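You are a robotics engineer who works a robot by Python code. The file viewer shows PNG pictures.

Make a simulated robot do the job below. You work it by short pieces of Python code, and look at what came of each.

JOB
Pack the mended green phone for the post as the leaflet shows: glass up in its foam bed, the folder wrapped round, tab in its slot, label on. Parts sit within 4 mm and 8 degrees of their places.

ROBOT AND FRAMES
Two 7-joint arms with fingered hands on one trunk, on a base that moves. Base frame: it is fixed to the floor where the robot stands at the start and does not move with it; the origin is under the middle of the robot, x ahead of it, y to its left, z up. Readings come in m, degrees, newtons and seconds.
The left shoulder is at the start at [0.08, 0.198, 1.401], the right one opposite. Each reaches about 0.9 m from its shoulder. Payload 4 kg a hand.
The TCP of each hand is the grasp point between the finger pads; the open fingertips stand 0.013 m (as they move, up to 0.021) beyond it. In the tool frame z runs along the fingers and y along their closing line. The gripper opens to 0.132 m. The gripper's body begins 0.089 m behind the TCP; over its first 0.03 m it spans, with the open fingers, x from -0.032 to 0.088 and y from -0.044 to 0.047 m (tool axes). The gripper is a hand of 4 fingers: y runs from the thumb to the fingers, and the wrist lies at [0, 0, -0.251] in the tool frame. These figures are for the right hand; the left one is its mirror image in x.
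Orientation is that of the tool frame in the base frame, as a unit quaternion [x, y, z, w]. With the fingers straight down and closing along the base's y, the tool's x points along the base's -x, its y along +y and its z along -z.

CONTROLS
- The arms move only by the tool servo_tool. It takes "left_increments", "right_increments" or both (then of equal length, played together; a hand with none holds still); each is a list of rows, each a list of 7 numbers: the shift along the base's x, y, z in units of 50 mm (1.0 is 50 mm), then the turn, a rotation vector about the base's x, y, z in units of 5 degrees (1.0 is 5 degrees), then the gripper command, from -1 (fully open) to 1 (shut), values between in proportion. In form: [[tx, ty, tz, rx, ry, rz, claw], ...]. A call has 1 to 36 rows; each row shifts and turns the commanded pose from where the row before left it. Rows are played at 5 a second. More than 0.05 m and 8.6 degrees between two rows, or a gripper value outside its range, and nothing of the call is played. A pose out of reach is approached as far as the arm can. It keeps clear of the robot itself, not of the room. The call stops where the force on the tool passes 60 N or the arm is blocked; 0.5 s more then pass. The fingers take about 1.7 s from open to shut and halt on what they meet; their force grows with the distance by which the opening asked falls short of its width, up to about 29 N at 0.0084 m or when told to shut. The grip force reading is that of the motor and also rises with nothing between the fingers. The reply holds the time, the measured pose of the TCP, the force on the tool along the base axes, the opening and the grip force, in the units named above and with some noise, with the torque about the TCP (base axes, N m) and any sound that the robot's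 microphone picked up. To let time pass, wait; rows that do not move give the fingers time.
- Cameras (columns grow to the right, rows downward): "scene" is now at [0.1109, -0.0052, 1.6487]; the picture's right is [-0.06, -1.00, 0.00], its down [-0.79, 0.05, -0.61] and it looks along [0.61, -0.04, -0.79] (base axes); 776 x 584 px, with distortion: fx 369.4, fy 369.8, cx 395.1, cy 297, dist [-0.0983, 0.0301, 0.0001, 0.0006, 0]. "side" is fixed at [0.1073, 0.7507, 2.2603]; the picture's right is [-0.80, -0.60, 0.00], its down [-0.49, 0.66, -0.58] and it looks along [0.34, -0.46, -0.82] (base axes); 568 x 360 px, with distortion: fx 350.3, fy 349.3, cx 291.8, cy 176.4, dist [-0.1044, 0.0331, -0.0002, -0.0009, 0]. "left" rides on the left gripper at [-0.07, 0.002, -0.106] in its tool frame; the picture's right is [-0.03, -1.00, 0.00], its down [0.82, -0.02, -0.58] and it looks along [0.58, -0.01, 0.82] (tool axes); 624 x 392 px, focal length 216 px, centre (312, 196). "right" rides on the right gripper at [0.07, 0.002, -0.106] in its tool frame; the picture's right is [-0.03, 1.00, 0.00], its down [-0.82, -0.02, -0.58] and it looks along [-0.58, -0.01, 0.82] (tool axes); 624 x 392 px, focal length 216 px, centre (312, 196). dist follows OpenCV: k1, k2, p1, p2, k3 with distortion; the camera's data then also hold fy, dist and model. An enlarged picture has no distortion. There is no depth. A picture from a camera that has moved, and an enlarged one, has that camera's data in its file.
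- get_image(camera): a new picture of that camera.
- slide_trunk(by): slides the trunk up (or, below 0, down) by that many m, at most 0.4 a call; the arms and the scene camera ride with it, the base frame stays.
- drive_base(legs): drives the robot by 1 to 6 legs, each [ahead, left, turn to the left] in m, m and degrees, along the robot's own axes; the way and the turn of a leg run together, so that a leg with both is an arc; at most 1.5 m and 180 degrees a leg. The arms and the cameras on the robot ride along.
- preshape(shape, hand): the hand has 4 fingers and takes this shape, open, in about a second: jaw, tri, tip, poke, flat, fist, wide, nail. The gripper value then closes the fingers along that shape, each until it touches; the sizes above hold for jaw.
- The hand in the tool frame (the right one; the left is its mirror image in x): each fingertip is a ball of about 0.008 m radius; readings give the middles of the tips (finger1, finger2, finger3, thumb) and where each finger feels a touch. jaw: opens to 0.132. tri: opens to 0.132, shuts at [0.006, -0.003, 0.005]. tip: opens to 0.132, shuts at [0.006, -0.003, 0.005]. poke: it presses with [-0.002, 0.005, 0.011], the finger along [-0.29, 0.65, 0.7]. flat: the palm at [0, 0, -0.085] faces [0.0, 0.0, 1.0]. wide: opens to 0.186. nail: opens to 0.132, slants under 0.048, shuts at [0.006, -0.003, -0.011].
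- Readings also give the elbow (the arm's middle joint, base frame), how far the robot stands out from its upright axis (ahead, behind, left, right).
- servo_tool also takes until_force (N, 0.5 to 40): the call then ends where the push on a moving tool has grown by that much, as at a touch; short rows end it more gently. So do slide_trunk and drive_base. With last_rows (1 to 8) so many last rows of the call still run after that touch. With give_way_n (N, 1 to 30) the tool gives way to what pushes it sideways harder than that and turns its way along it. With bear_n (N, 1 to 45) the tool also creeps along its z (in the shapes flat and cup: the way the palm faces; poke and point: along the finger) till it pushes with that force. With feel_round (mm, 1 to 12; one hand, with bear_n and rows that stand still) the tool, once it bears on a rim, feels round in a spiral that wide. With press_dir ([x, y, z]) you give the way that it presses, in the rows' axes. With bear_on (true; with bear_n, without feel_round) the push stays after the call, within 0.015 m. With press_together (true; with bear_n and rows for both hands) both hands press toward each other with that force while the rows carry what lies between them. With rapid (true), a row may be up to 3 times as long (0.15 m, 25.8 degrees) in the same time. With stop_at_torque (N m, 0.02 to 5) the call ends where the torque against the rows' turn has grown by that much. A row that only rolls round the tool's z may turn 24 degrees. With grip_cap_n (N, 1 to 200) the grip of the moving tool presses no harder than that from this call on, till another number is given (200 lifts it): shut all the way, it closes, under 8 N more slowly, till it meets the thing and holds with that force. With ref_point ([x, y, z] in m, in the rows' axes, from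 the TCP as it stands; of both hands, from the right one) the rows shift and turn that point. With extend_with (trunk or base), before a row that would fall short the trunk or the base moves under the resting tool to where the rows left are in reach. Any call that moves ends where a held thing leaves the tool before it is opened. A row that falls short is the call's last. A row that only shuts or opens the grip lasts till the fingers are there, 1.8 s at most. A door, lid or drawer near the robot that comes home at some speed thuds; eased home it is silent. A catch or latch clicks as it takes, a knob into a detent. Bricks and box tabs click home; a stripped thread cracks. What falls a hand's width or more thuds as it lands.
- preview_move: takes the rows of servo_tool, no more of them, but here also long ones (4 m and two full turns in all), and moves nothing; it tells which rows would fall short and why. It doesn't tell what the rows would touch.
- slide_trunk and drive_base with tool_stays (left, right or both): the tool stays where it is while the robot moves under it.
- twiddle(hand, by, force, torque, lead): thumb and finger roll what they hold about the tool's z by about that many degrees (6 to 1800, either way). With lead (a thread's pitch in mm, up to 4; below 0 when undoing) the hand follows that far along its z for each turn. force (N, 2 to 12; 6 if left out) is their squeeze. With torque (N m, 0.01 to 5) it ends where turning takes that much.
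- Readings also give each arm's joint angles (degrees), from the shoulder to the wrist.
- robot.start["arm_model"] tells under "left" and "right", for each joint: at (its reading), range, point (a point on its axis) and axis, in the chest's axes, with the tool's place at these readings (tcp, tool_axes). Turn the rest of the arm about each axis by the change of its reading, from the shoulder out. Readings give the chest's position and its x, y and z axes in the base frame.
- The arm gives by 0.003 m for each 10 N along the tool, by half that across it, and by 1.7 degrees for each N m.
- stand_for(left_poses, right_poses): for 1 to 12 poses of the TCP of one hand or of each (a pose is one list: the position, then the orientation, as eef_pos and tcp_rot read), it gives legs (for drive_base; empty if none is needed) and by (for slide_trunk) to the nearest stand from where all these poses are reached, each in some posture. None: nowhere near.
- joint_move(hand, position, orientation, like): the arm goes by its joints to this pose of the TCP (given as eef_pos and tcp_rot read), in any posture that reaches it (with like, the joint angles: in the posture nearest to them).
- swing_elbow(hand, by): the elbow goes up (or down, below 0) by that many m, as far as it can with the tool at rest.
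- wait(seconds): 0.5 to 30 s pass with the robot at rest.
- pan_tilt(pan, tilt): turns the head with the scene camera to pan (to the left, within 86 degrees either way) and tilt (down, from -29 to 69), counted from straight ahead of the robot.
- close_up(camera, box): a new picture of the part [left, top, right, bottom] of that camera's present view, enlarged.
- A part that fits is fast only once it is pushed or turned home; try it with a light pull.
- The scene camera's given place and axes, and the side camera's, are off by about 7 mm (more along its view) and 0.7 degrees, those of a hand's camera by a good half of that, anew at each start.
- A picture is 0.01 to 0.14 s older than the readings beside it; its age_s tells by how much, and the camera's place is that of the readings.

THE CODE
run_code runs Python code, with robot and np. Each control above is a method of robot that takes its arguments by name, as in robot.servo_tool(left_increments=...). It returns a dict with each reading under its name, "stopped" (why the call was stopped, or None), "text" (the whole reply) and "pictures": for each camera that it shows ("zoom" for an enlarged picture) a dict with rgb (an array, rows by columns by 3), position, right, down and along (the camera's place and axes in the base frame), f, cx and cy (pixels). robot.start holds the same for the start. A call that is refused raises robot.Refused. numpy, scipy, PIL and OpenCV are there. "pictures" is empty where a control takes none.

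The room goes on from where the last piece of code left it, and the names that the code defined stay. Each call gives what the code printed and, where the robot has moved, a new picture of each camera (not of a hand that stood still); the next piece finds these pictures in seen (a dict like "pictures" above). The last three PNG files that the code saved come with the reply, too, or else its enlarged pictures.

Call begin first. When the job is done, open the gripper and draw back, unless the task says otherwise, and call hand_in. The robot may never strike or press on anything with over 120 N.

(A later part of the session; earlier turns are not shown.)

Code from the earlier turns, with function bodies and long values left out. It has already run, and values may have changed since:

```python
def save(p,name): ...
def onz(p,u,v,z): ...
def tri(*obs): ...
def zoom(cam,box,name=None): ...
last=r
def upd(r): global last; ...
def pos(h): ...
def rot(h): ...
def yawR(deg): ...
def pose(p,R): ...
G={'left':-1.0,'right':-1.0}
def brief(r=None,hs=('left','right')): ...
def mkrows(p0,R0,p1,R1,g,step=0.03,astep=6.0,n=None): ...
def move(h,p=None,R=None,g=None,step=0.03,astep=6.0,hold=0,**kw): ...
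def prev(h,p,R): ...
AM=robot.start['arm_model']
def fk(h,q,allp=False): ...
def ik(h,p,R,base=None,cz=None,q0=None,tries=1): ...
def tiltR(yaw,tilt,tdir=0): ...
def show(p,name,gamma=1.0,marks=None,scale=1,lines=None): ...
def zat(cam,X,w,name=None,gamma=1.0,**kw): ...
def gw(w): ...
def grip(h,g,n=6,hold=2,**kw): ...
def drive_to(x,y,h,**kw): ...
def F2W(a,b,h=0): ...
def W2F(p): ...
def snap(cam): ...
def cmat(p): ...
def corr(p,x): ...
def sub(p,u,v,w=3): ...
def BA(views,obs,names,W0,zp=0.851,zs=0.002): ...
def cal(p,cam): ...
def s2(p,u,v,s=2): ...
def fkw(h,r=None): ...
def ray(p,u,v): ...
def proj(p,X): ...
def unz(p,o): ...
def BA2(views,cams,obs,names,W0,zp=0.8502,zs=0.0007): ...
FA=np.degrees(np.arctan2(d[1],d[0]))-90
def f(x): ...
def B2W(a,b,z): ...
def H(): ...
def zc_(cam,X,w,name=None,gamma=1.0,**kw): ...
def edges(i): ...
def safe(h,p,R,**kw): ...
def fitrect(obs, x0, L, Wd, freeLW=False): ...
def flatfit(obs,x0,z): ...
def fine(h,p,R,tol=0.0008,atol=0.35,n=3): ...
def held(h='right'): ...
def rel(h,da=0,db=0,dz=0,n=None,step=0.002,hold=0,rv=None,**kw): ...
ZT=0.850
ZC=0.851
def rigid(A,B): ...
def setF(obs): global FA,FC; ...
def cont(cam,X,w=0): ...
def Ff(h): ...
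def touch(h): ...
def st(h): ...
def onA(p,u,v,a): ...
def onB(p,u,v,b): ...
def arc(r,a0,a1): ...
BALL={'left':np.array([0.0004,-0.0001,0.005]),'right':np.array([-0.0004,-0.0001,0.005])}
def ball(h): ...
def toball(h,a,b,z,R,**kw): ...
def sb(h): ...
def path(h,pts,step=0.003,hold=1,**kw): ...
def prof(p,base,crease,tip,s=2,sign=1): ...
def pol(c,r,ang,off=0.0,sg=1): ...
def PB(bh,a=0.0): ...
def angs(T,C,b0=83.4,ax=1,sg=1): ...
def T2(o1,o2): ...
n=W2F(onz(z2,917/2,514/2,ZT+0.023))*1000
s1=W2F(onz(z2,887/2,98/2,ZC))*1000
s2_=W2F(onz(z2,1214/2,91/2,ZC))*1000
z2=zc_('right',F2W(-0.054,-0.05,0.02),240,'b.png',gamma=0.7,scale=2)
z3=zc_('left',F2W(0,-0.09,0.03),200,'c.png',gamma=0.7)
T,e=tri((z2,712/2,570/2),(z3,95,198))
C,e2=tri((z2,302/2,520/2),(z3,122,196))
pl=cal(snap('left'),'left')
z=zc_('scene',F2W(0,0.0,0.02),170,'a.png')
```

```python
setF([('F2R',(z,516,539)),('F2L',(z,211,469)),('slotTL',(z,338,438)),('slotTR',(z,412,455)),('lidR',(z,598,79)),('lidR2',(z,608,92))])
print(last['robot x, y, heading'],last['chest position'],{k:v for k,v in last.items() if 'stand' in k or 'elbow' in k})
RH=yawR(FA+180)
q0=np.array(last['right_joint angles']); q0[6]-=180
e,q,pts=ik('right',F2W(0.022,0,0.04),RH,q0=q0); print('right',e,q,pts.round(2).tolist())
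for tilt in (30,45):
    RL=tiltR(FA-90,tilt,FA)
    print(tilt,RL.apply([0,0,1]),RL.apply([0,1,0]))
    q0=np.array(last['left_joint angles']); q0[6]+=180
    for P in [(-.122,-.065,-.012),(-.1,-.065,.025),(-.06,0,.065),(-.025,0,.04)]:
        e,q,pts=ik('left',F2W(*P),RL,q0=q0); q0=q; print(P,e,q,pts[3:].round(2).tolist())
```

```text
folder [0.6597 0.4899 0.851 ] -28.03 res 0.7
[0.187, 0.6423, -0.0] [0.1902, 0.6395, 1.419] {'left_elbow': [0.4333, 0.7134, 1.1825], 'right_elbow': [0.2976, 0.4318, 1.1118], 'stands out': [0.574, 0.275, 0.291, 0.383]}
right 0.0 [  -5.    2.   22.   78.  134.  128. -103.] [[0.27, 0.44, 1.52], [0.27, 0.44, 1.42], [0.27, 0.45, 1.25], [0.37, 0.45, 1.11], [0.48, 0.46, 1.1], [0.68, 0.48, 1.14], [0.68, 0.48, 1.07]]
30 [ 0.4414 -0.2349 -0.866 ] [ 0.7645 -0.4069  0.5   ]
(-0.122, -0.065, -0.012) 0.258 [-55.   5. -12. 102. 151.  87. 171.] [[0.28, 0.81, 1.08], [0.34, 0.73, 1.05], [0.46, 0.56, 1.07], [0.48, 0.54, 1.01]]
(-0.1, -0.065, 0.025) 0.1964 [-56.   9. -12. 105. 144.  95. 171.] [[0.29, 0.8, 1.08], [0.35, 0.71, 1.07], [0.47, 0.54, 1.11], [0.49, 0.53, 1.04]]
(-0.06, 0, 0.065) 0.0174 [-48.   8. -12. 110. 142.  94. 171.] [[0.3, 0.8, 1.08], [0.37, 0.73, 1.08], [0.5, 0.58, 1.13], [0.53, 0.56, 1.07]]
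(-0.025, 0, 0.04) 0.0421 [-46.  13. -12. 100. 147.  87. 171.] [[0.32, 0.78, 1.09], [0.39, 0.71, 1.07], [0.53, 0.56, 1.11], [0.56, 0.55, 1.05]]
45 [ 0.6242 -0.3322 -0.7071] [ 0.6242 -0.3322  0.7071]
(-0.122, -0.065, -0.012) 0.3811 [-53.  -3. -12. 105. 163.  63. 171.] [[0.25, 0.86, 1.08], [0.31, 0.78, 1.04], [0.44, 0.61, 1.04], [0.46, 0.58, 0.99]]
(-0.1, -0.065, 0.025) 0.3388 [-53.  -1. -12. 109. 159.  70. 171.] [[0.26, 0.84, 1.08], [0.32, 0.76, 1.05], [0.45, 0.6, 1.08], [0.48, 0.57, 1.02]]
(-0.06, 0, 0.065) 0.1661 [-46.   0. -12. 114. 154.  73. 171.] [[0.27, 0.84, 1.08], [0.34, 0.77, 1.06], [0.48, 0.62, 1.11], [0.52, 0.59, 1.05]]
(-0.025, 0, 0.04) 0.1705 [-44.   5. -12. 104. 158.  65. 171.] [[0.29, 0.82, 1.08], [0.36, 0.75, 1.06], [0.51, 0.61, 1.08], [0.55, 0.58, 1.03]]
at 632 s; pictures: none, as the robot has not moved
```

```python
def poly(pts,tcp,n=12):
    P=np.vstack([pts[2:],tcp]); return np.vstack([np.linspace(P[i],P[i+1],n) for i in range(len(P)-1)])
from scipy.spatial.distance import cdist
PP=[(-.122,-.065,-.012),(-.1,-.065,.025),(-.06,-0.02,.065),(-.025,0,.04)]
def test(hp,RP,hh,RHd,dq_p,dq_h,base=None,cz=None):
    q0=np.array(last[hh+'_joint angles']); q0[6]+=dq_h
    ph=F2W(0.022,0,0.04); e,q,pts=ik(hh,ph,RHd,q0=q0,base=base,cz=cz); A=poly(pts,ph-RHd.apply([0,0,0.1]))
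    out=[f'hold {e} {q}']
    q0=np.array(last[hp+'_joint angles']); q0[6]+=dq_p
    for P in PP:
        e,q,pts=ik(hp,F2W(*P),RP,q0=q0,base=base,cz=cz); q0=q
        out.append(f'   {e} {q} d={cdist(A,poly(pts,F2W(*P)-RP.apply([0,0,0.1]))).min():.3f} elbow {pts[3].round(2)}')
    print('\n'.join(out))
for yaw in (-60,-45,0):
  for tilt in (35,):
    print('left pokes',yaw,tilt); test('left',tiltR(FA+yaw,tilt,FA),'right',yawR(FA+180),90-yaw,-180)
for tilt in (30,40):
    print('right pokes',tilt); test('right',tiltR(FA-90,tilt,FA),'left',yawR(FA),90,90)
```

```text
left pokes -60 35
hold 0.0 [  -5.    2.   22.   78.  134.  128. -103.]
   0.6252 [-46.   7. -12. 102. 163.  91. 171.] d=0.125 elbow [0.29 0.81 1.08]
   0.5789 [-45.   8. -12. 106. 163.  94. 171.] d=0.113 elbow [0.3  0.81 1.08]
   0.4442 [-41.  11. -12. 109. 157. 100. 171.] d=0.108 elbow [0.32 0.8  1.09]
   0.4213 [-37.  14. -12.  99. 163.  90. 171.] d=0.106 elbow [0.33 0.79 1.09]
left pokes -45 35
hold 0.0 [  -5.    2.   22.   78.  134.  128. -103.]
   0.8078 [-44.  10. -12.  99. 163. 100. 171.] d=0.121 elbow [0.31 0.8  1.08]
   0.7598 [-42.  11. -12. 103. 163. 103. 171.] d=0.110 elbow [0.32 0.79 1.09]
   0.624 [-36.  13. -12. 107. 163. 104. 171.] d=0.116 elbow [0.33 0.8  1.09]
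   0.6086 [-34.  18. -12.  96. 163.  99. 171.] d=0.105 elbow [0.35 0.78 1.1 ]
left pokes 0 35
hold 0.0 [  -5.    2.   22.   78.  134.  128. -103.]
   1.3686 [-35.  20. -12.  86. 163. 122. 171.] d=0.128 elbow [0.36 0.77 1.1 ]
   1.3237 [-34.  22. -12.  89. 163. 125. 171.] d=0.117 elbow [0.37 0.77 1.1 ]
   1.1895 [-28.  24. -12.  92. 163. 127. 171.] d=0.119 elbow [0.39 0.77 1.11]
   1.1964 [-28.  29. -12.  82. 163. 120. 171.] d=0.095 elbow [0.41 0.76 1.12]
right pokes 30
hold 1.1812 [-29.  47. -12.  51. 163. 117. 171.]
   0.4225 [ -2. -24. -12. 126. 163.  82. 171.] d=0.212 elbow [0.13 0.44 1.11]
   0.3589 [ -9. -16. -12. 130. 142. 106. 171.] d=0.183 elbow [0.18 0.43 1.09]
   0.2721 [-21.  -1. -12. 125. 119. 127. 171.] d=0.129 elbow [0.26 0.44 1.08]
   0.3136 [-16.   3. -12. 116. 129. 117. 171.] d=0.097 elbow [0.28 0.45 1.08]
right pokes 40
hold 1.1812 [-29.  47. -12.  51. 163. 117. 171.]
   0.5187 [ -4. -26. -12. 127. 163.  74. 171.] d=0.225 elbow [0.12 0.44 1.11]
   0.458 [ -1. -27. -12. 132. 163.  75. 171.] d=0.201 elbow [0.11 0.44 1.12]
   0.4079 [-23.  -3. -12. 126. 116. 124. 171.] d=0.124 elbow [0.25 0.44 1.08]
   0.4412 [-16.  -1. -12. 119. 133. 108. 171.] d=0.110 elbow [0.26 0.44 1.08]
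at 632 s; pictures: none, as the robot has not moved
```

```python
for yaw in (-75,-60,-45):
  for tilt in (30,40):
    print('left pokes',yaw,tilt); test('left',tiltR(FA+yaw,tilt,FA),'right',yawR(FA+180),yaw-90+30,-180)
```

```text
left pokes -75 30
hold 0.0 [  -5.    2.   22.   78.  134.  128. -103.]
   0.0 [ -64.  -14.   22.   81.  140.   77. -147.] d=0.105 elbow [0.28 0.82 1.1 ]
   0.0 [ -61.  -13.   26.   82.  139.   84. -153.] d=0.079 elbow [0.28 0.81 1.1 ]
   0.0 [ -52.  -12.   30.   84.  142.   88. -167.] d=0.084 elbow [0.3  0.8  1.11]
   0.0 [ -47.   -6.   26.   77.  147.   81. -168.] d=0.091 elbow [0.32 0.79 1.11]
left pokes -75 40
hold 0.0 [  -5.    2.   22.   78.  134.  128. -103.]
   0.0 [ -68.  -17.   19.   82.  133.   66. -133.] d=0.137 elbow [0.26 0.84 1.09]
   0.0 [ -65.  -17.   23.   85.  134.   71. -141.] d=0.107 elbow [0.27 0.83 1.1 ]
   0.0 [ -54.  -17.   27.   88.  141.   74. -156.] d=0.103 elbow [0.28 0.83 1.1 ]
   0.0 [ -49.  -11.   24.   81.  146.   66. -158.] d=0.113 elbow [0.29 0.81 1.1 ]
left pokes -60 30
hold 0.0 [  -5.    2.   22.   78.  134.  128. -103.]
   0.0 [ -64.  -14.   22.   81.  140.   77. -132.] d=0.105 elbow [0.28 0.82 1.1 ]
   0.0 [ -61.  -13.   26.   82.  139.   84. -138.] d=0.079 elbow [0.28 0.81 1.1 ]
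   0.0 [ -52.  -12.   30.   84.  142.   88. -152.] d=0.084 elbow [0.3  0.8  1.11]
   0.0 [ -47.   -6.   26.   77.  147.   81. -153.] d=0.091 elbow [0.32 0.79 1.11]
left pokes -60 40
hold 0.0 [  -5.    2.   22.   78.  134.  128. -103.]
   0.0 [ -68.  -17.   19.   83.  133.   66. -118.] d=0.137 elbow [0.26 0.84 1.09]
   0.0 [ -65.  -16.   23.   85.  134.   71. -126.] d=0.107 elbow [0.27 0.83 1.1 ]
   0.0 [ -54.  -17.   27.   88.  141.   74. -141.] d=0.103 elbow [0.28 0.83 1.1 ]
   0.0 [ -49.  -11.   24.   81.  146.   66. -143.] d=0.113 elbow [0.29 0.81 1.1 ]
left pokes -45 30
hold 0.0 [  -5.    2.   22.   78.  134.  128. -103.]
   0.0 [ -64.  -14.   22.   81.  140.   77. -117.] d=0.105 elbow [0.28 0.82 1.1 ]
   0.0 [ -61.  -13.   26.   82.  139.   84. -123.] d=0.079 elbow [0.28 0.81 1.1 ]
   0.0 [ -52.  -12.   30.   84.  142.   88. -137.] d=0.084 elbow [0.3  0.8  1.11]
   0.0 [ -47.   -6.   26.   77.  147.   81. -138.] d=0.091 elbow [0.32 0.79 1.11]
left pokes -45 40
hold 0.0 [  -5.    2.   22.   78.  134.  128. -103.]
   0.0 [ -68.  -17.   19.   83.  133.   66. -103.] d=0.137 elbow [0.26 0.84 1.09]
   0.0 [ -65.  -16.   23.   85.  134.   71. -111.] d=0.107 elbow [0.27 0.83 1.1 ]
   0.0 [ -54.  -17.   27.   88.  141.   74. -126.] d=0.103 elbow [0.28 0.83 1.1 ]
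   0.0 [ -49.  -11.   24.   81.  146.   66. -128.] d=0.113 elbow [0.29 0.81 1.1 ]
at 632 s; pictures: none, as the robot has not moved
```

```python
def leanR(yaw,ta,tb):
    # tool z points toward +a by ta and toward +b by tb
    d=np.array([np.tan(np.radians(ta)),np.tan(np.radians(tb))]); t=np.degrees(np.arctan(np.linalg.norm(d)))
    return tiltR(FA+yaw,t,FA+np.degrees(np.arctan2(d[1],d[0])))
def marg(h,q):
    rg=np.array(AM[h]['range']); return np.minimum(q-rg[:,0],rg[:,1]-q).min()
def test2(RP,RHd,base,cz=None,v=False):
    ph=F2W(0.022,0,0.04); e,q,pts=ik('right',ph,RHd,q0=[-5,2,22,78,134,128,-103],base=base,cz=cz); A=poly(pts,ph-RHd.apply([0,0,0.1]))
    E=e;M=marg('right',q);D=9;q0=[-64,-14,22,81,140,77,-132]
    if v: print(q)
    for P in PP:
        e,q,pts=ik('left',F2W(*P),RP,q0=q0,base=base,cz=cz); q0=q
        d=cdist(A,poly(pts,F2W(*P)-RP.apply([0,0,0.1]))).min()
        if v: print(q,round(d,3))
        E=max(E,e);M=min(M,marg('left',q));D=min(D,d)
    return E,M,round(D,3)
for base in [(0.187,0.642,0),(0.17,0.56,0),(0.15,0.48,0),(0.16,0.50,10)]:
    for (la,lb,ra,rb) in [(40,0,0,0),(40,-15,0,0),(40,-15,-15,0),(35,-20,-20,0)]:
        print(base,(la,lb,ra,rb),test2(leanR(-70,la,lb),leanR(180,ra,rb),base))
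```

```text
(0.187, 0.642, 0) (40, 0, 0, 0) (np.float64(0.0), np.float64(18.0), np.float64(0.103))
(0.187, 0.642, 0) (40, -15, 0, 0) (np.float64(0.0329), np.float64(1.0), np.float64(0.115))
(0.187, 0.642, 0) (40, -15, -15, 0) (np.float64(0.0329), np.float64(1.0), np.float64(0.139))
(0.187, 0.642, 0) (35, -20, -20, 0) (np.float64(0.1035), np.float64(1.0), np.float64(0.14))
(0.17, 0.56, 0) (40, 0, 0, 0) (np.float64(0.0), np.float64(5.0), np.float64(0.114))
(0.17, 0.56, 0) (40, -15, 0, 0) (np.float64(0.1266), np.float64(1.0), np.float64(0.115))
(0.17, 0.56, 0) (40, -15, -15, 0) (np.float64(0.1266), np.float64(1.0), np.float64(0.139))
(0.17, 0.56, 0) (35, -20, -20, 0) (np.float64(0.1998), np.float64(1.0), np.float64(0.14))
(0.15, 0.48, 0) (40, 0, 0, 0) (np.float64(0.0849), np.float64(1.0), np.float64(0.114))
(0.15, 0.48, 0) (40, -15, 0, 0) (np.float64(0.2663), np.float64(1.0), np.float64(0.115))
(0.15, 0.48, 0) (40, -15, -15, 0) (np.float64(0.2663), np.float64(1.0), np.float64(0.139))
(0.15, 0.48, 0) (35, -20, -20, 0) (np.float64(0.3409), np.float64(1.0), np.float64(0.14))
(0.16, 0.5, 10) (40, 0, 0, 0) (np.float64(0.0584), np.float64(1.0), np.float64(0.114))
(0.16, 0.5, 10) (40, -15, 0, 0) (np.float64(0.2367), np.float64(1.0), np.float64(0.115))
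(0.16, 0.5, 10) (40, -15, -15, 0) (np.float64(0.2367), np.float64(1.0), np.float64(0.139))
(0.16, 0.5, 10) (35, -20, -20, 0) (np.float64(0.3114), np.float64(1.0), np.float64(0.14))
at 632 s; pictures: none, as the robot has not moved
```

```python
safe('left',F2W(-0.06,0.12,0.15),yawR(FA+45))
r=upd(robot.preshape(shape='poke',hand='left')); G['left']=1
safe('left',F2W(-0.11,0.12,0.15),leanR(-15,15,0))
safe('left',F2W(-0.15,0.06,0.12),leanR(-70,35,0),hold=1); sb('left')
safe('right',F2W(0.02,-0.14,0.15),yawR(FA+60))
r=upd(robot.preshape(shape='jaw',hand='right')); G['right']=gw(0.12)
safe('right',F2W(0.03,-0.12,0.15),yawR(FA+130))
safe('right',F2W(0.03,-0.06,0.13),leanR(180,-15,0))
safe('right',F2W(0.024,0.0,0.095),leanR(180,-15,0),hold=2); st('right')
print(last['left_joint angles'],last['right_joint angles'])
pr=cal(snap('right'),'right'); show(pr,'b.png',scale=2)
pl=cal(snap('left'),'left'); show(pl,'c.png',scale=2)
```

```text
left ball [-146.9   60.8  116.7] F [ 0.1 -0.4  0.6] []  []
right [23.  -0.  94.3] F [0.3 0.1 0.2] w 0.1193 []  []
[-44.2, -48.7, 51.0, 100.7, 146.8, 81.8, -166.4] [-0.8, -0.6, 61.6, 33.5, 135.3, 137.1, -111.7]
at 652 s; pictures: scene, right, left, side, b.png, c.png
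```

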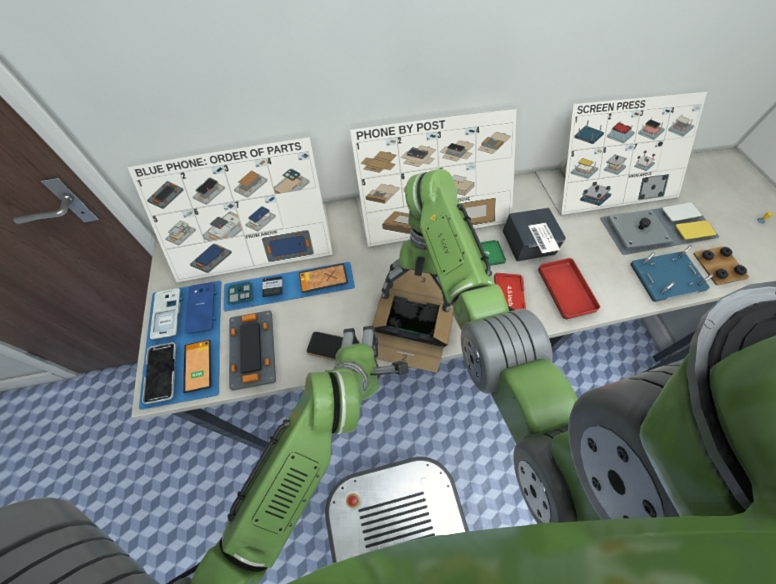

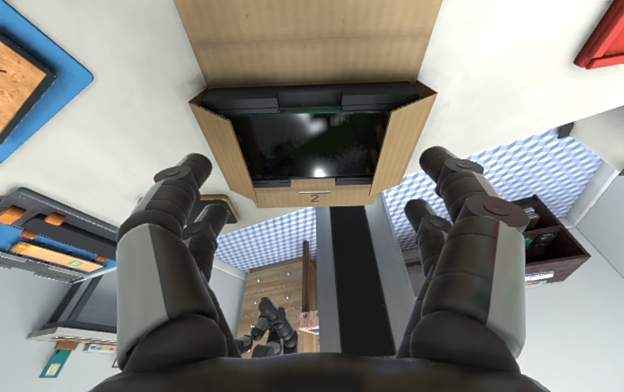

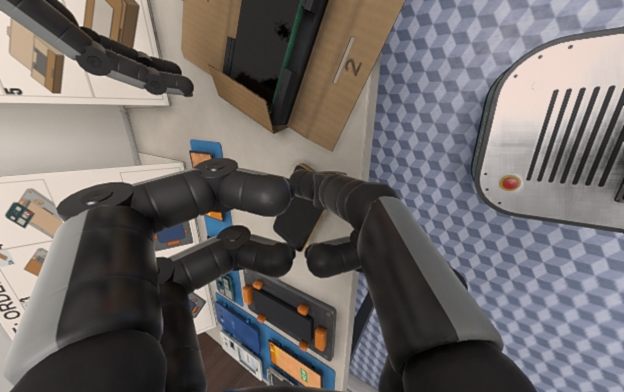

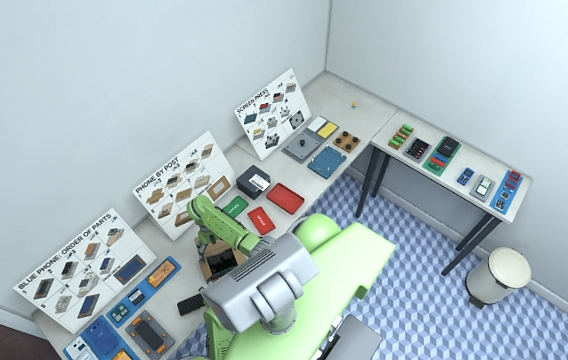

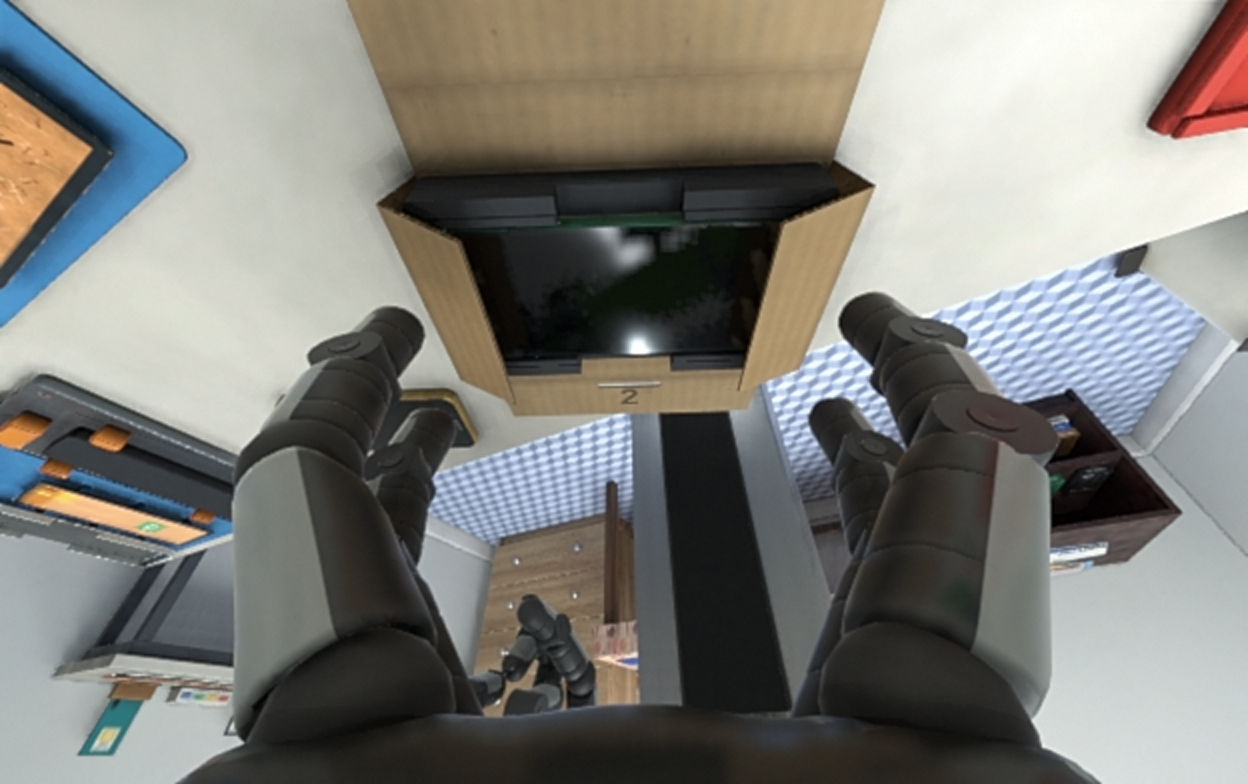

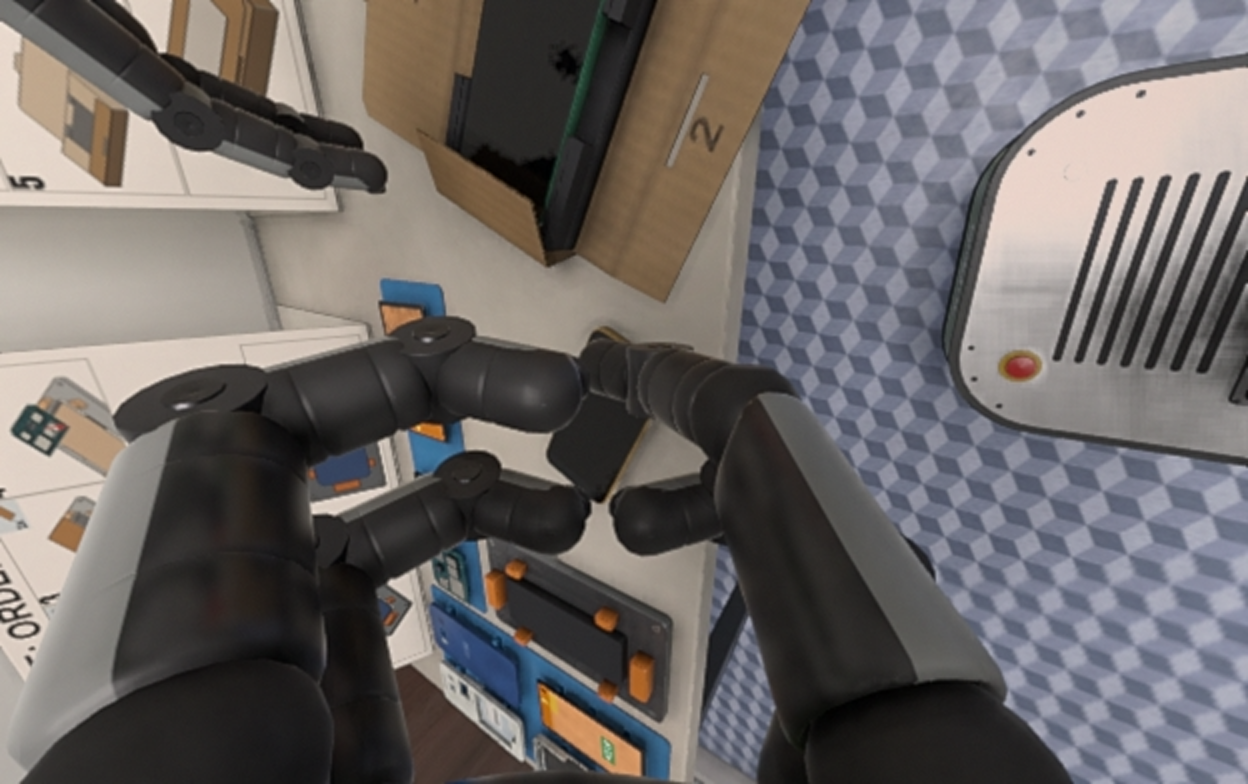

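```python
RH=leanR(180,-15,0)
safe('right',F2W(0.019,0.0,0.062),RH,hold=1); st('right')
r=rel('right',0,0,-0.024,step=0.002,until_force=5); st('right')
pr=cal(snap('right'),'right'); show(pr,'b.png',scale=2)
z=zc_('scene',F2W(0,0.0,0.02),150,'a.png')
```

```text
right [20.7 -0.6 63.5] F [ 0.9 -0.3 -0.5] w 0.1193 []  []
right [19.8 -0.8 43.1] F [1.3 0.  2. ] w 0.1206 ['right_touch: [[0.0226, 0.0744, 0.0126], -, -, [0.0223, -0.0733, 0.0117]]'] stopped in row 12 (right hand): the force on the tool changed by as much as was asked; the commanded pose now lies on the row's line, as far along as the tool got []
at 656 s; pictures: scene, right, side, b.png, a.png
```

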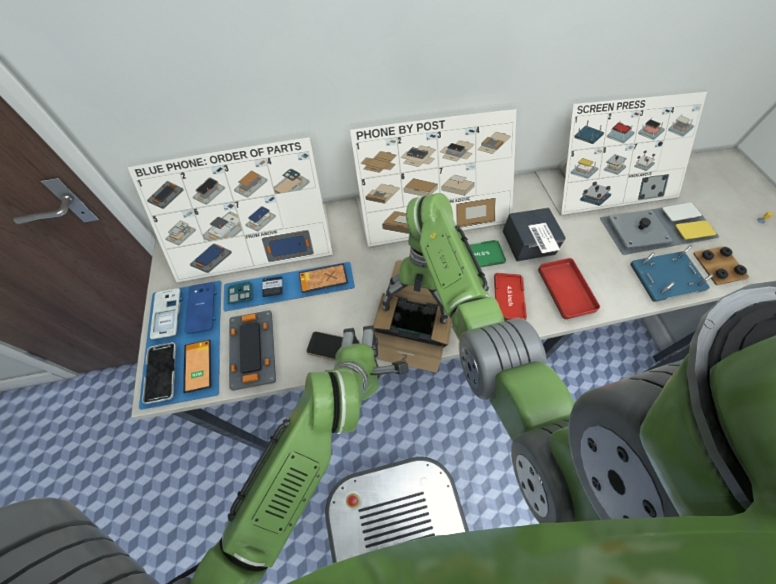

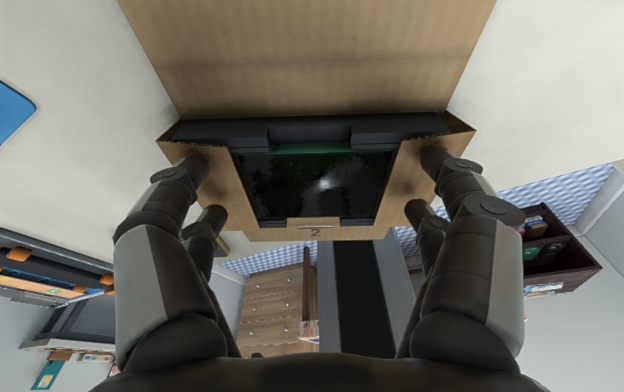

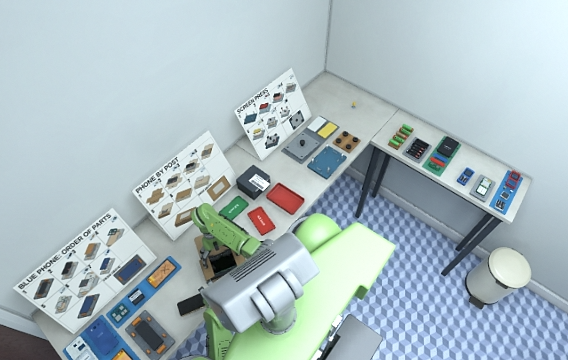

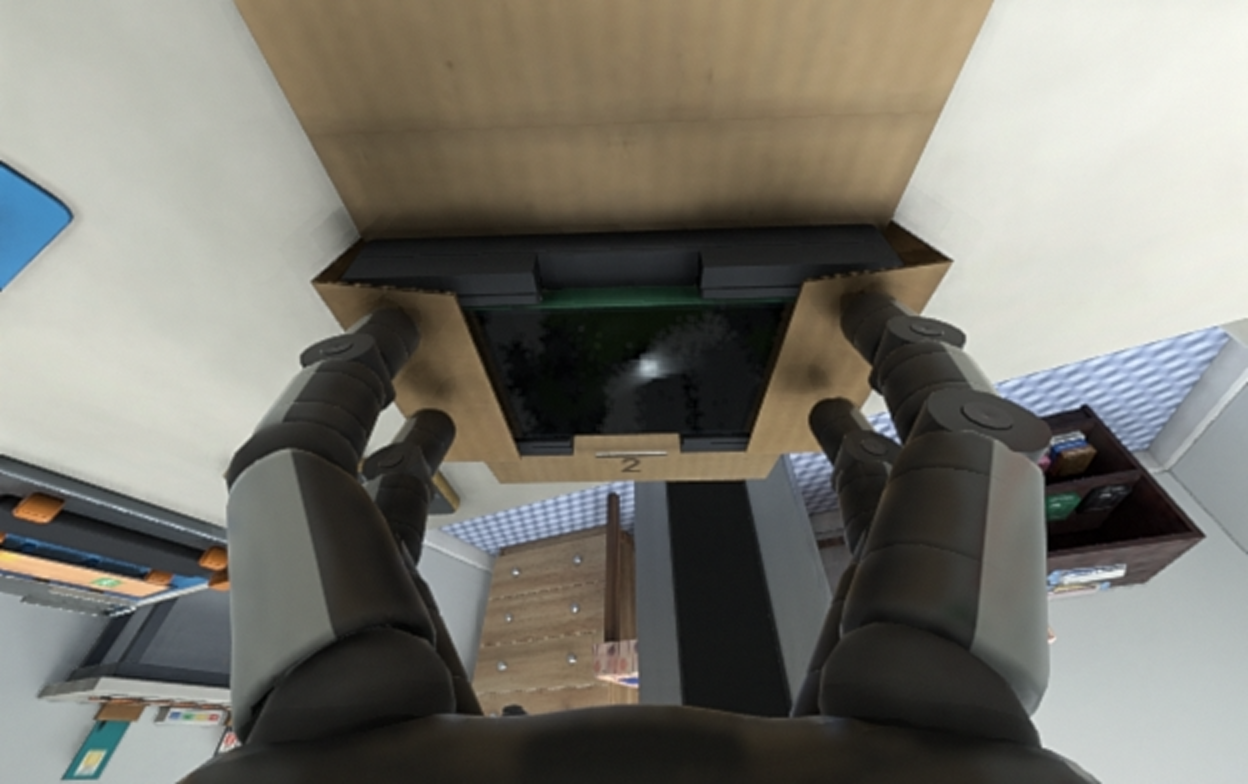

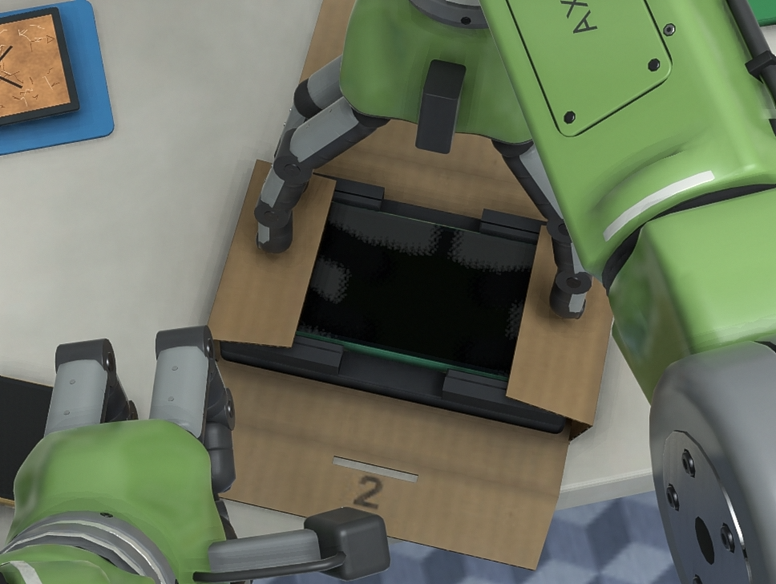

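```python
r=grip('right',gw(0.104),n=8,hold=3); st('right')
pr=cal(snap('right'),'right'); show(pr,'b.png',scale=2)
z=zc_('scene',F2W(0,0.0,0.02),150,'a.png')
```

```text
right [20.5 -0.2 44.2] F [-0.2  0.1  4. ] w 0.098 ['right_touch: [[0.0228, 0.0604, 0.0142], -, -, [0.0233, -0.0629, 0.0126]]']  []
at 661 s; pictures: scene, right, side, b.png, a.png
```

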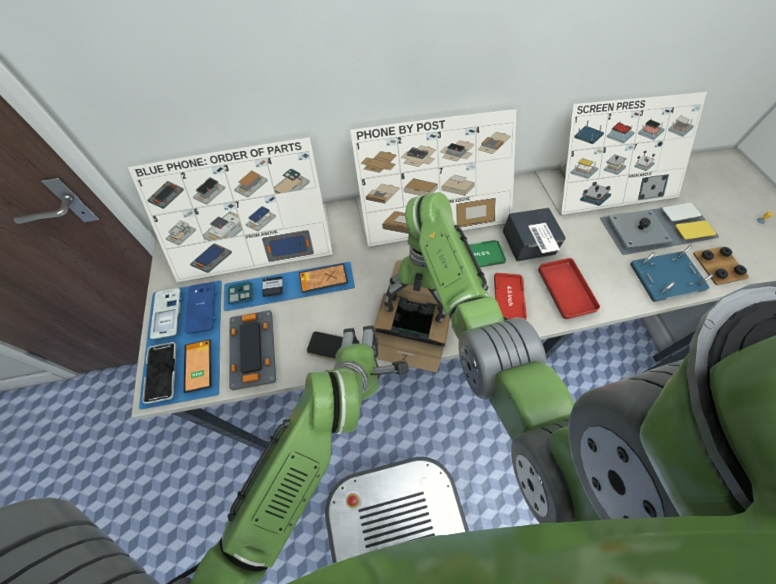

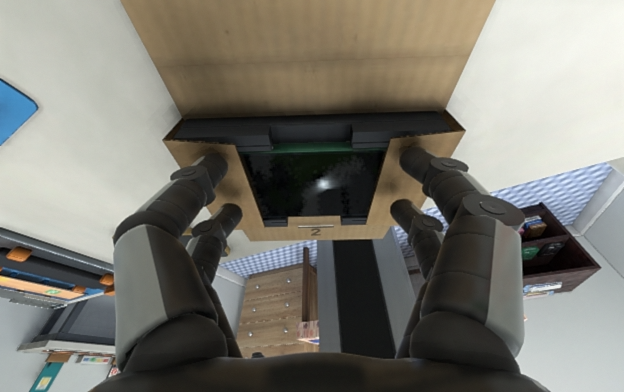

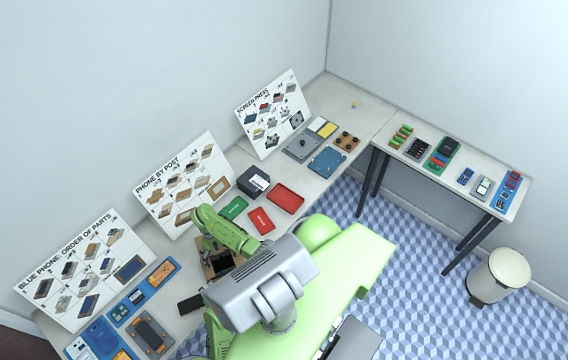

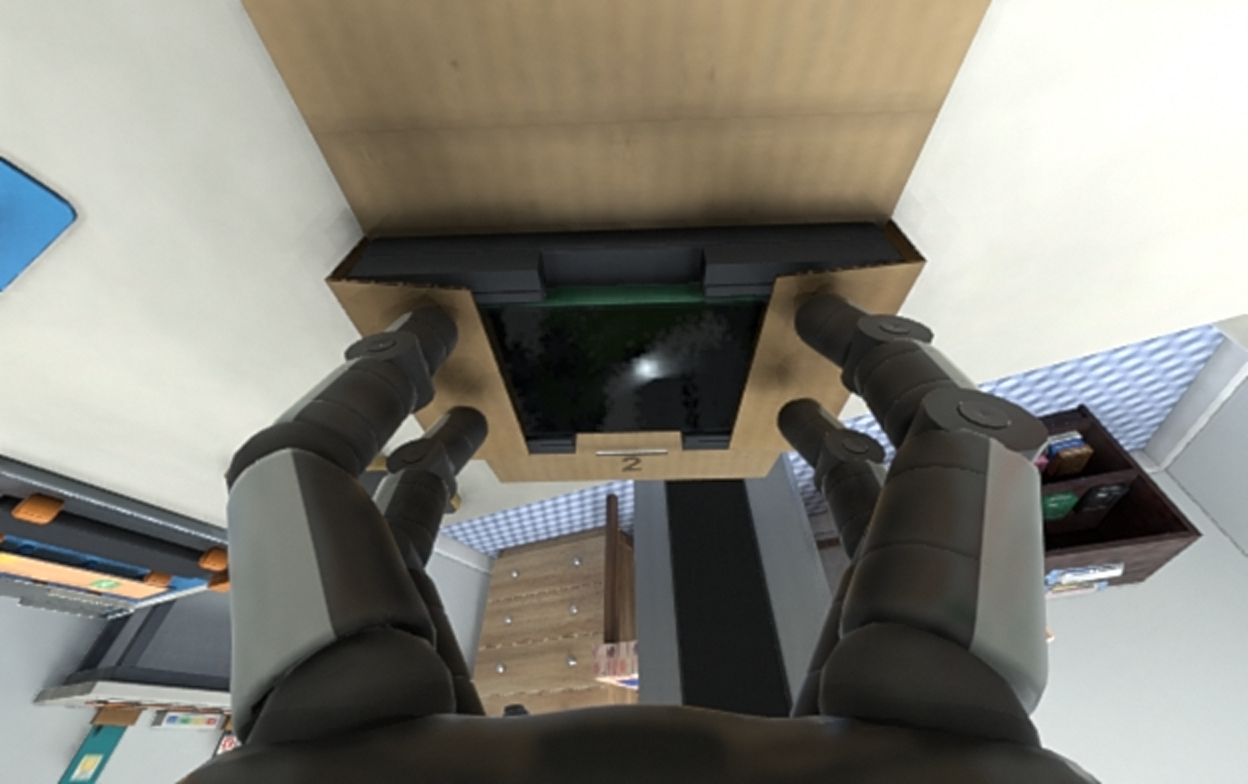

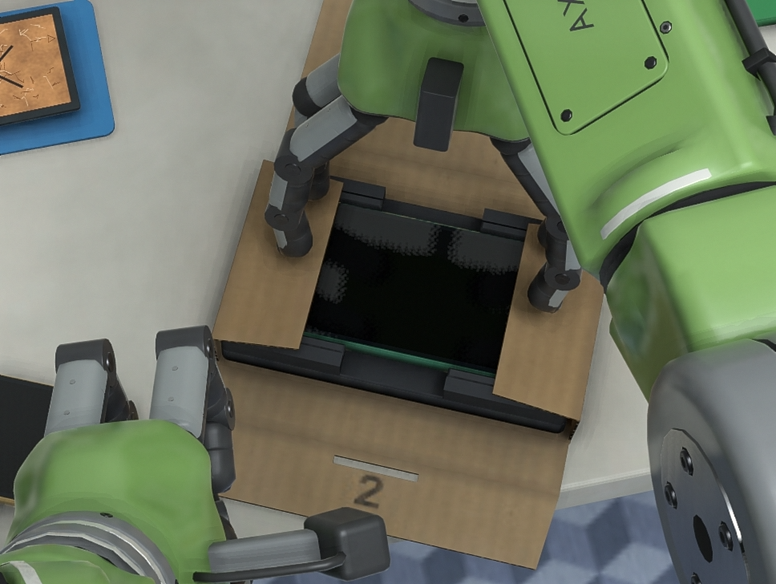

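```python
try:
    r=upd(robot.servo_tool(right_increments=[[0]*6+[G['right']]]*8,bear_n=8,bear_on=True,press_dir=[0,0,-1]))
except robot.Refused as e:
    print('refused',e); r=upd(robot.servo_tool(right_increments=[[0]*6+[G['right']]]*8,bear_n=8,bear_on=True))
st('right')
zl=zc_('right',F2W(0.048,0.07,0.01),110,'a.png',gamma=0.55)
zr=zc_('right',F2W(0.048,-0.07,0.01),110,'b.png',gamma=0.55)
z=zc_('scene',F2W(-0.05,0.0,0.01),100,'c.png',gamma=0.6)
```

```text
right [21.6  0.3 44.1] F [-0.4 -0.2  7.1] w 0.1014 ['right_touch: [[0.0233, 0.0633, 0.0141], -, -, [0.0231, -0.0649, 0.013]]']  []
at 663 s; pictures: scene, side, a.png, b.png, c.png
```

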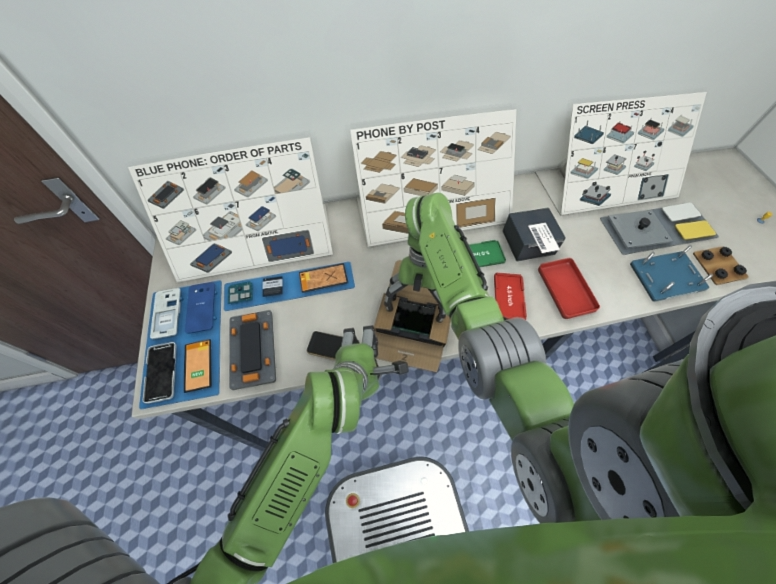

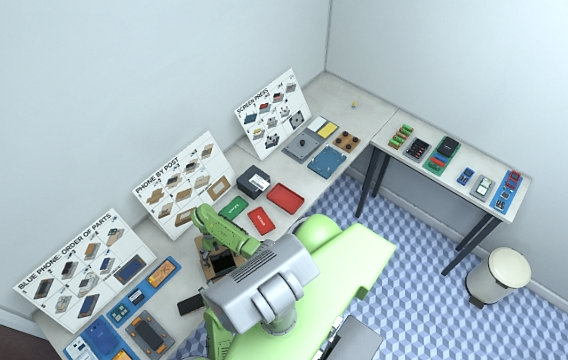

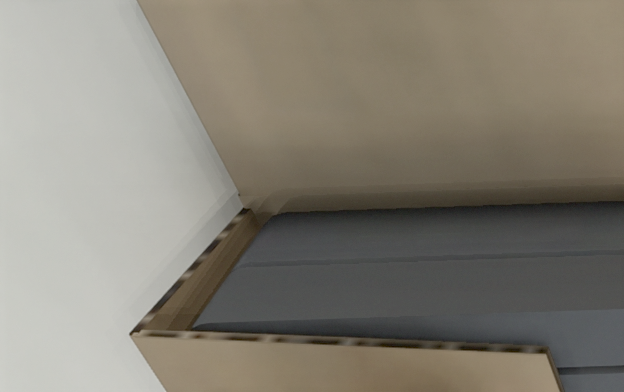

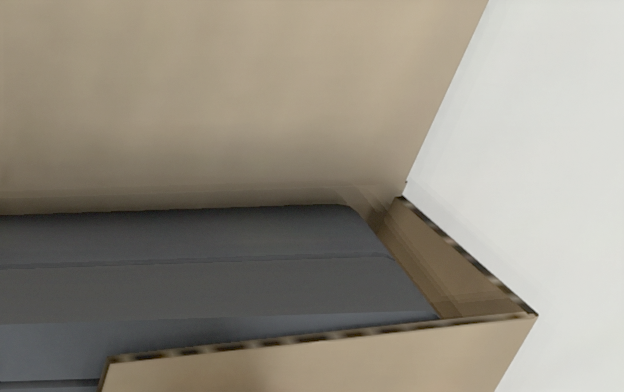

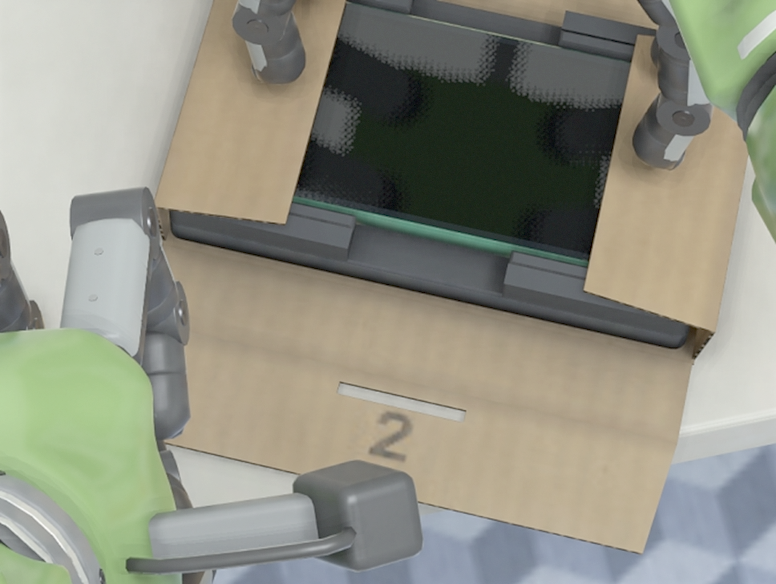

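```python
setF([('F2R',(z,642,552)),('slotTL',(z,341,382)),('slotTR',(z,466,410)),('FR',(z,692,362)),('BL',(zl,238,195)),('BR',(zr,407,182))])
for u,v in [(700,424),(770,412),(700,456),(770,444)]: print('edge',onz(z,u,v,ZT).round(4),onz(z,u,v,ZT-0.03).round(4))
RLP=leanR(-60,35,0)
toball('left',-0.150,-0.03,0.08,RLP)
toball('left',-0.140,-0.068,0.02,RLP,hold=1); sb('left'); st('right')
print(last['left_joint angles'])
pl=cal(snap('left'),'left'); show(pl,'c.png',scale=2,marks=[F2W(-.1119,-.079,.001),F2W(-.109,-.068,-.009)])
z=zc_('scene',F2W(-0.08,-0.04,0.01),130,'a.png',gamma=0.8)
```

```text
folder [0.6603 0.4904 0.851 ] -27.71 res 1.0
edge [0.5584 0.4434 0.85  ] [0.5683 0.4365 0.82  ]
edge [0.5568 0.4219 0.85  ] [0.5666 0.4141 0.82  ]
edge [0.5488 0.4466 0.85  ] [0.5584 0.4398 0.82  ]
edge [0.5472 0.4252 0.85  ] [0.5567 0.4176 0.82  ]
left ball [-141.7  -67.9   20.2] F [-0.1  0.   0.3] []  []
right [21.5 -0.6 43.9] F [-1.3 -0.3  9.5] w 0.1015 ['right_touch: [[0.0228, 0.0627, 0.0132], -, -, [0.023, -0.0653, 0.013]]']  []
[-68.6, -28.2, 38.8, 79.9, 134.5, 76.1, -125.4]
at 666 s; pictures: scene, left, side, c.png, a.png
```

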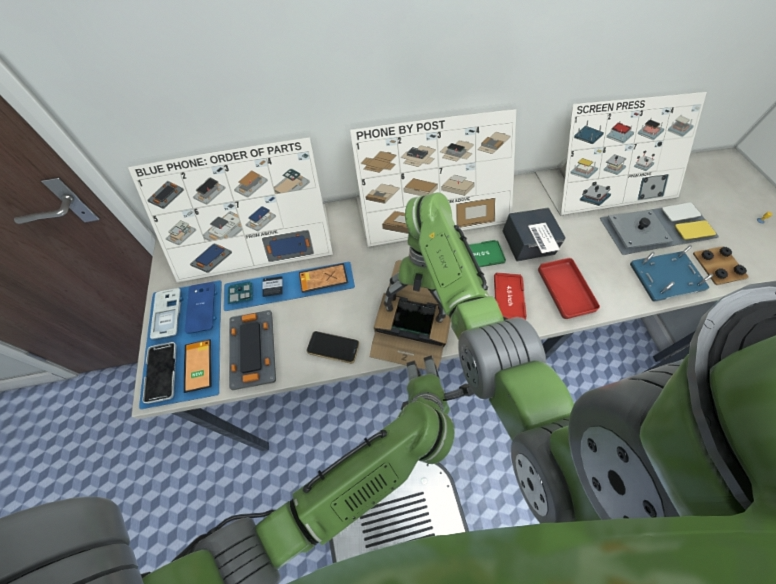

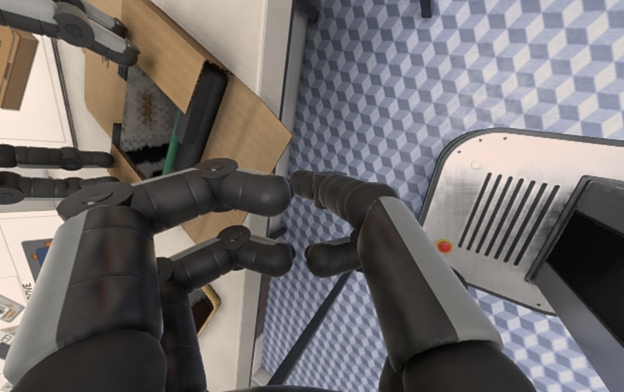

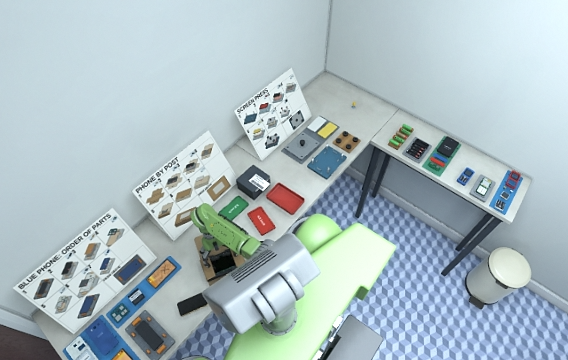

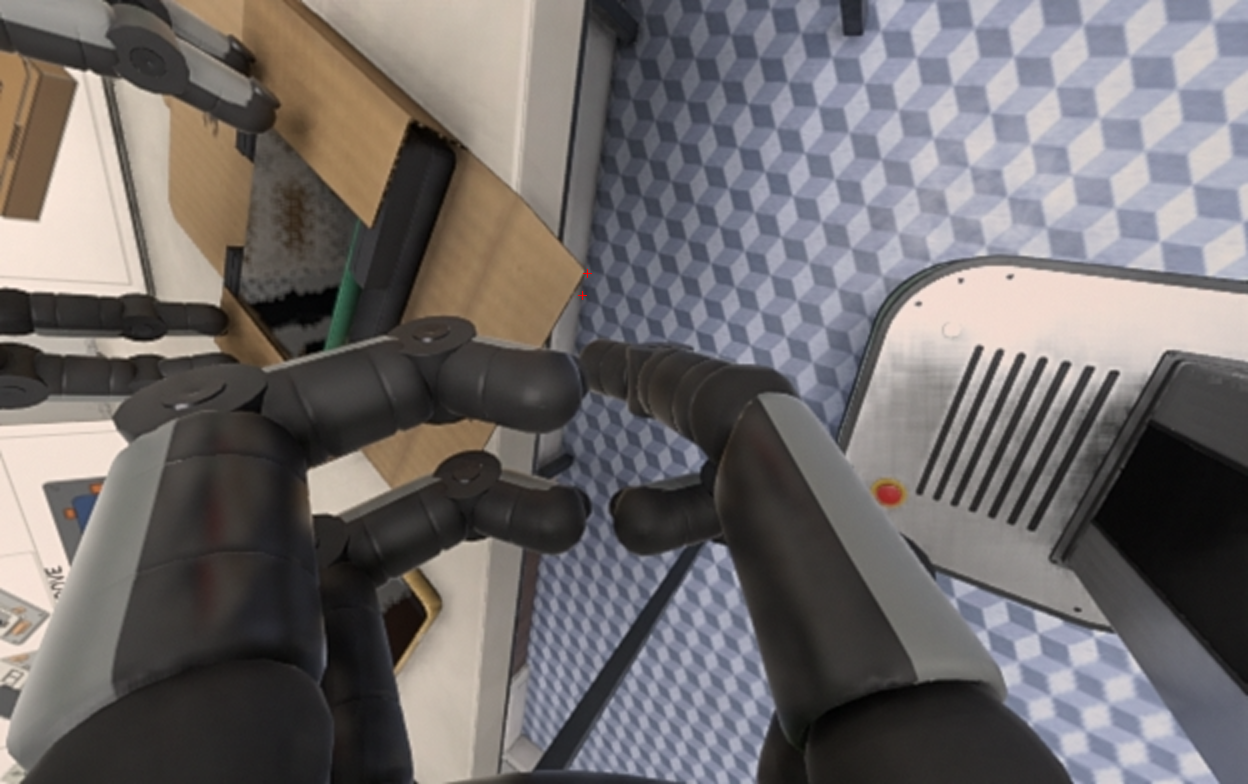

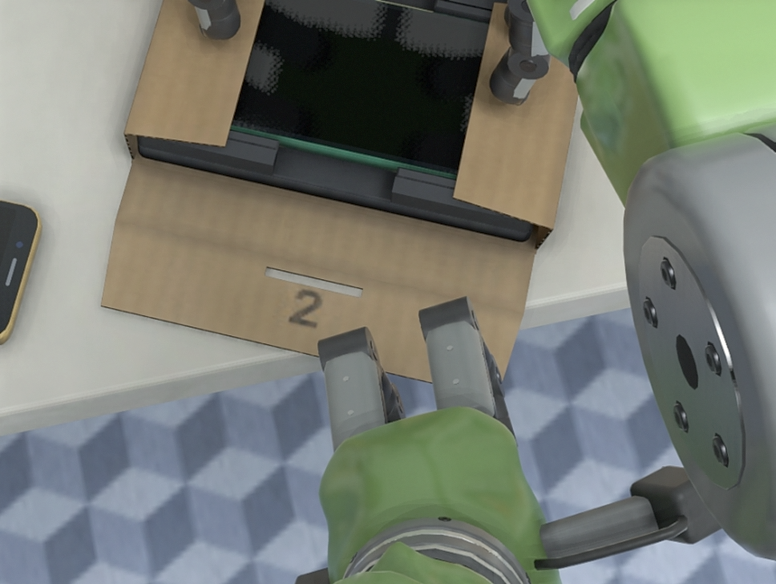

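```python
def PA(sh,b,sg=-1): return (sg*sh[0],b,sh[1])
r=path('left',[(-0.135,-0.066,-0.012),(-0.105,-0.066,-0.012)],step=0.004,until_force=3); sb('left')
pts=[PA(pol((49.4,1),55,t,9.5),-0.066) for t in (0,8,16,24,32,40)]
r=path('left',pts,step=0.004,until_force=4); sb('left'); st('right')
pl=cal(snap('left'),'left'); show(pl,'c.png',scale=2)
z=zc_('scene',F2W(-0.05,-0.0,0.01),130,'a.png',gamma=0.8)
```

```text
left ball [-103.7  -64.6  -13.5] F [-1.   0.2 -0.4] []  []
left ball [-98.7 -69.1  28.9] F [-0.5 -0.7 -1.1] ['left_touch: [-, -, -, [-0.0026, 0.0054, 0.0032]]']  []
right [22.5 -1.1 43.4] F [2.2 0.5 7.8] w 0.1015 ['right_touch: [[0.0233, 0.0626, 0.0135], -, -, [0.0226, -0.0643, 0.0137]]']  []
at 672 s; pictures: scene, left, side, c.png, a.png
```

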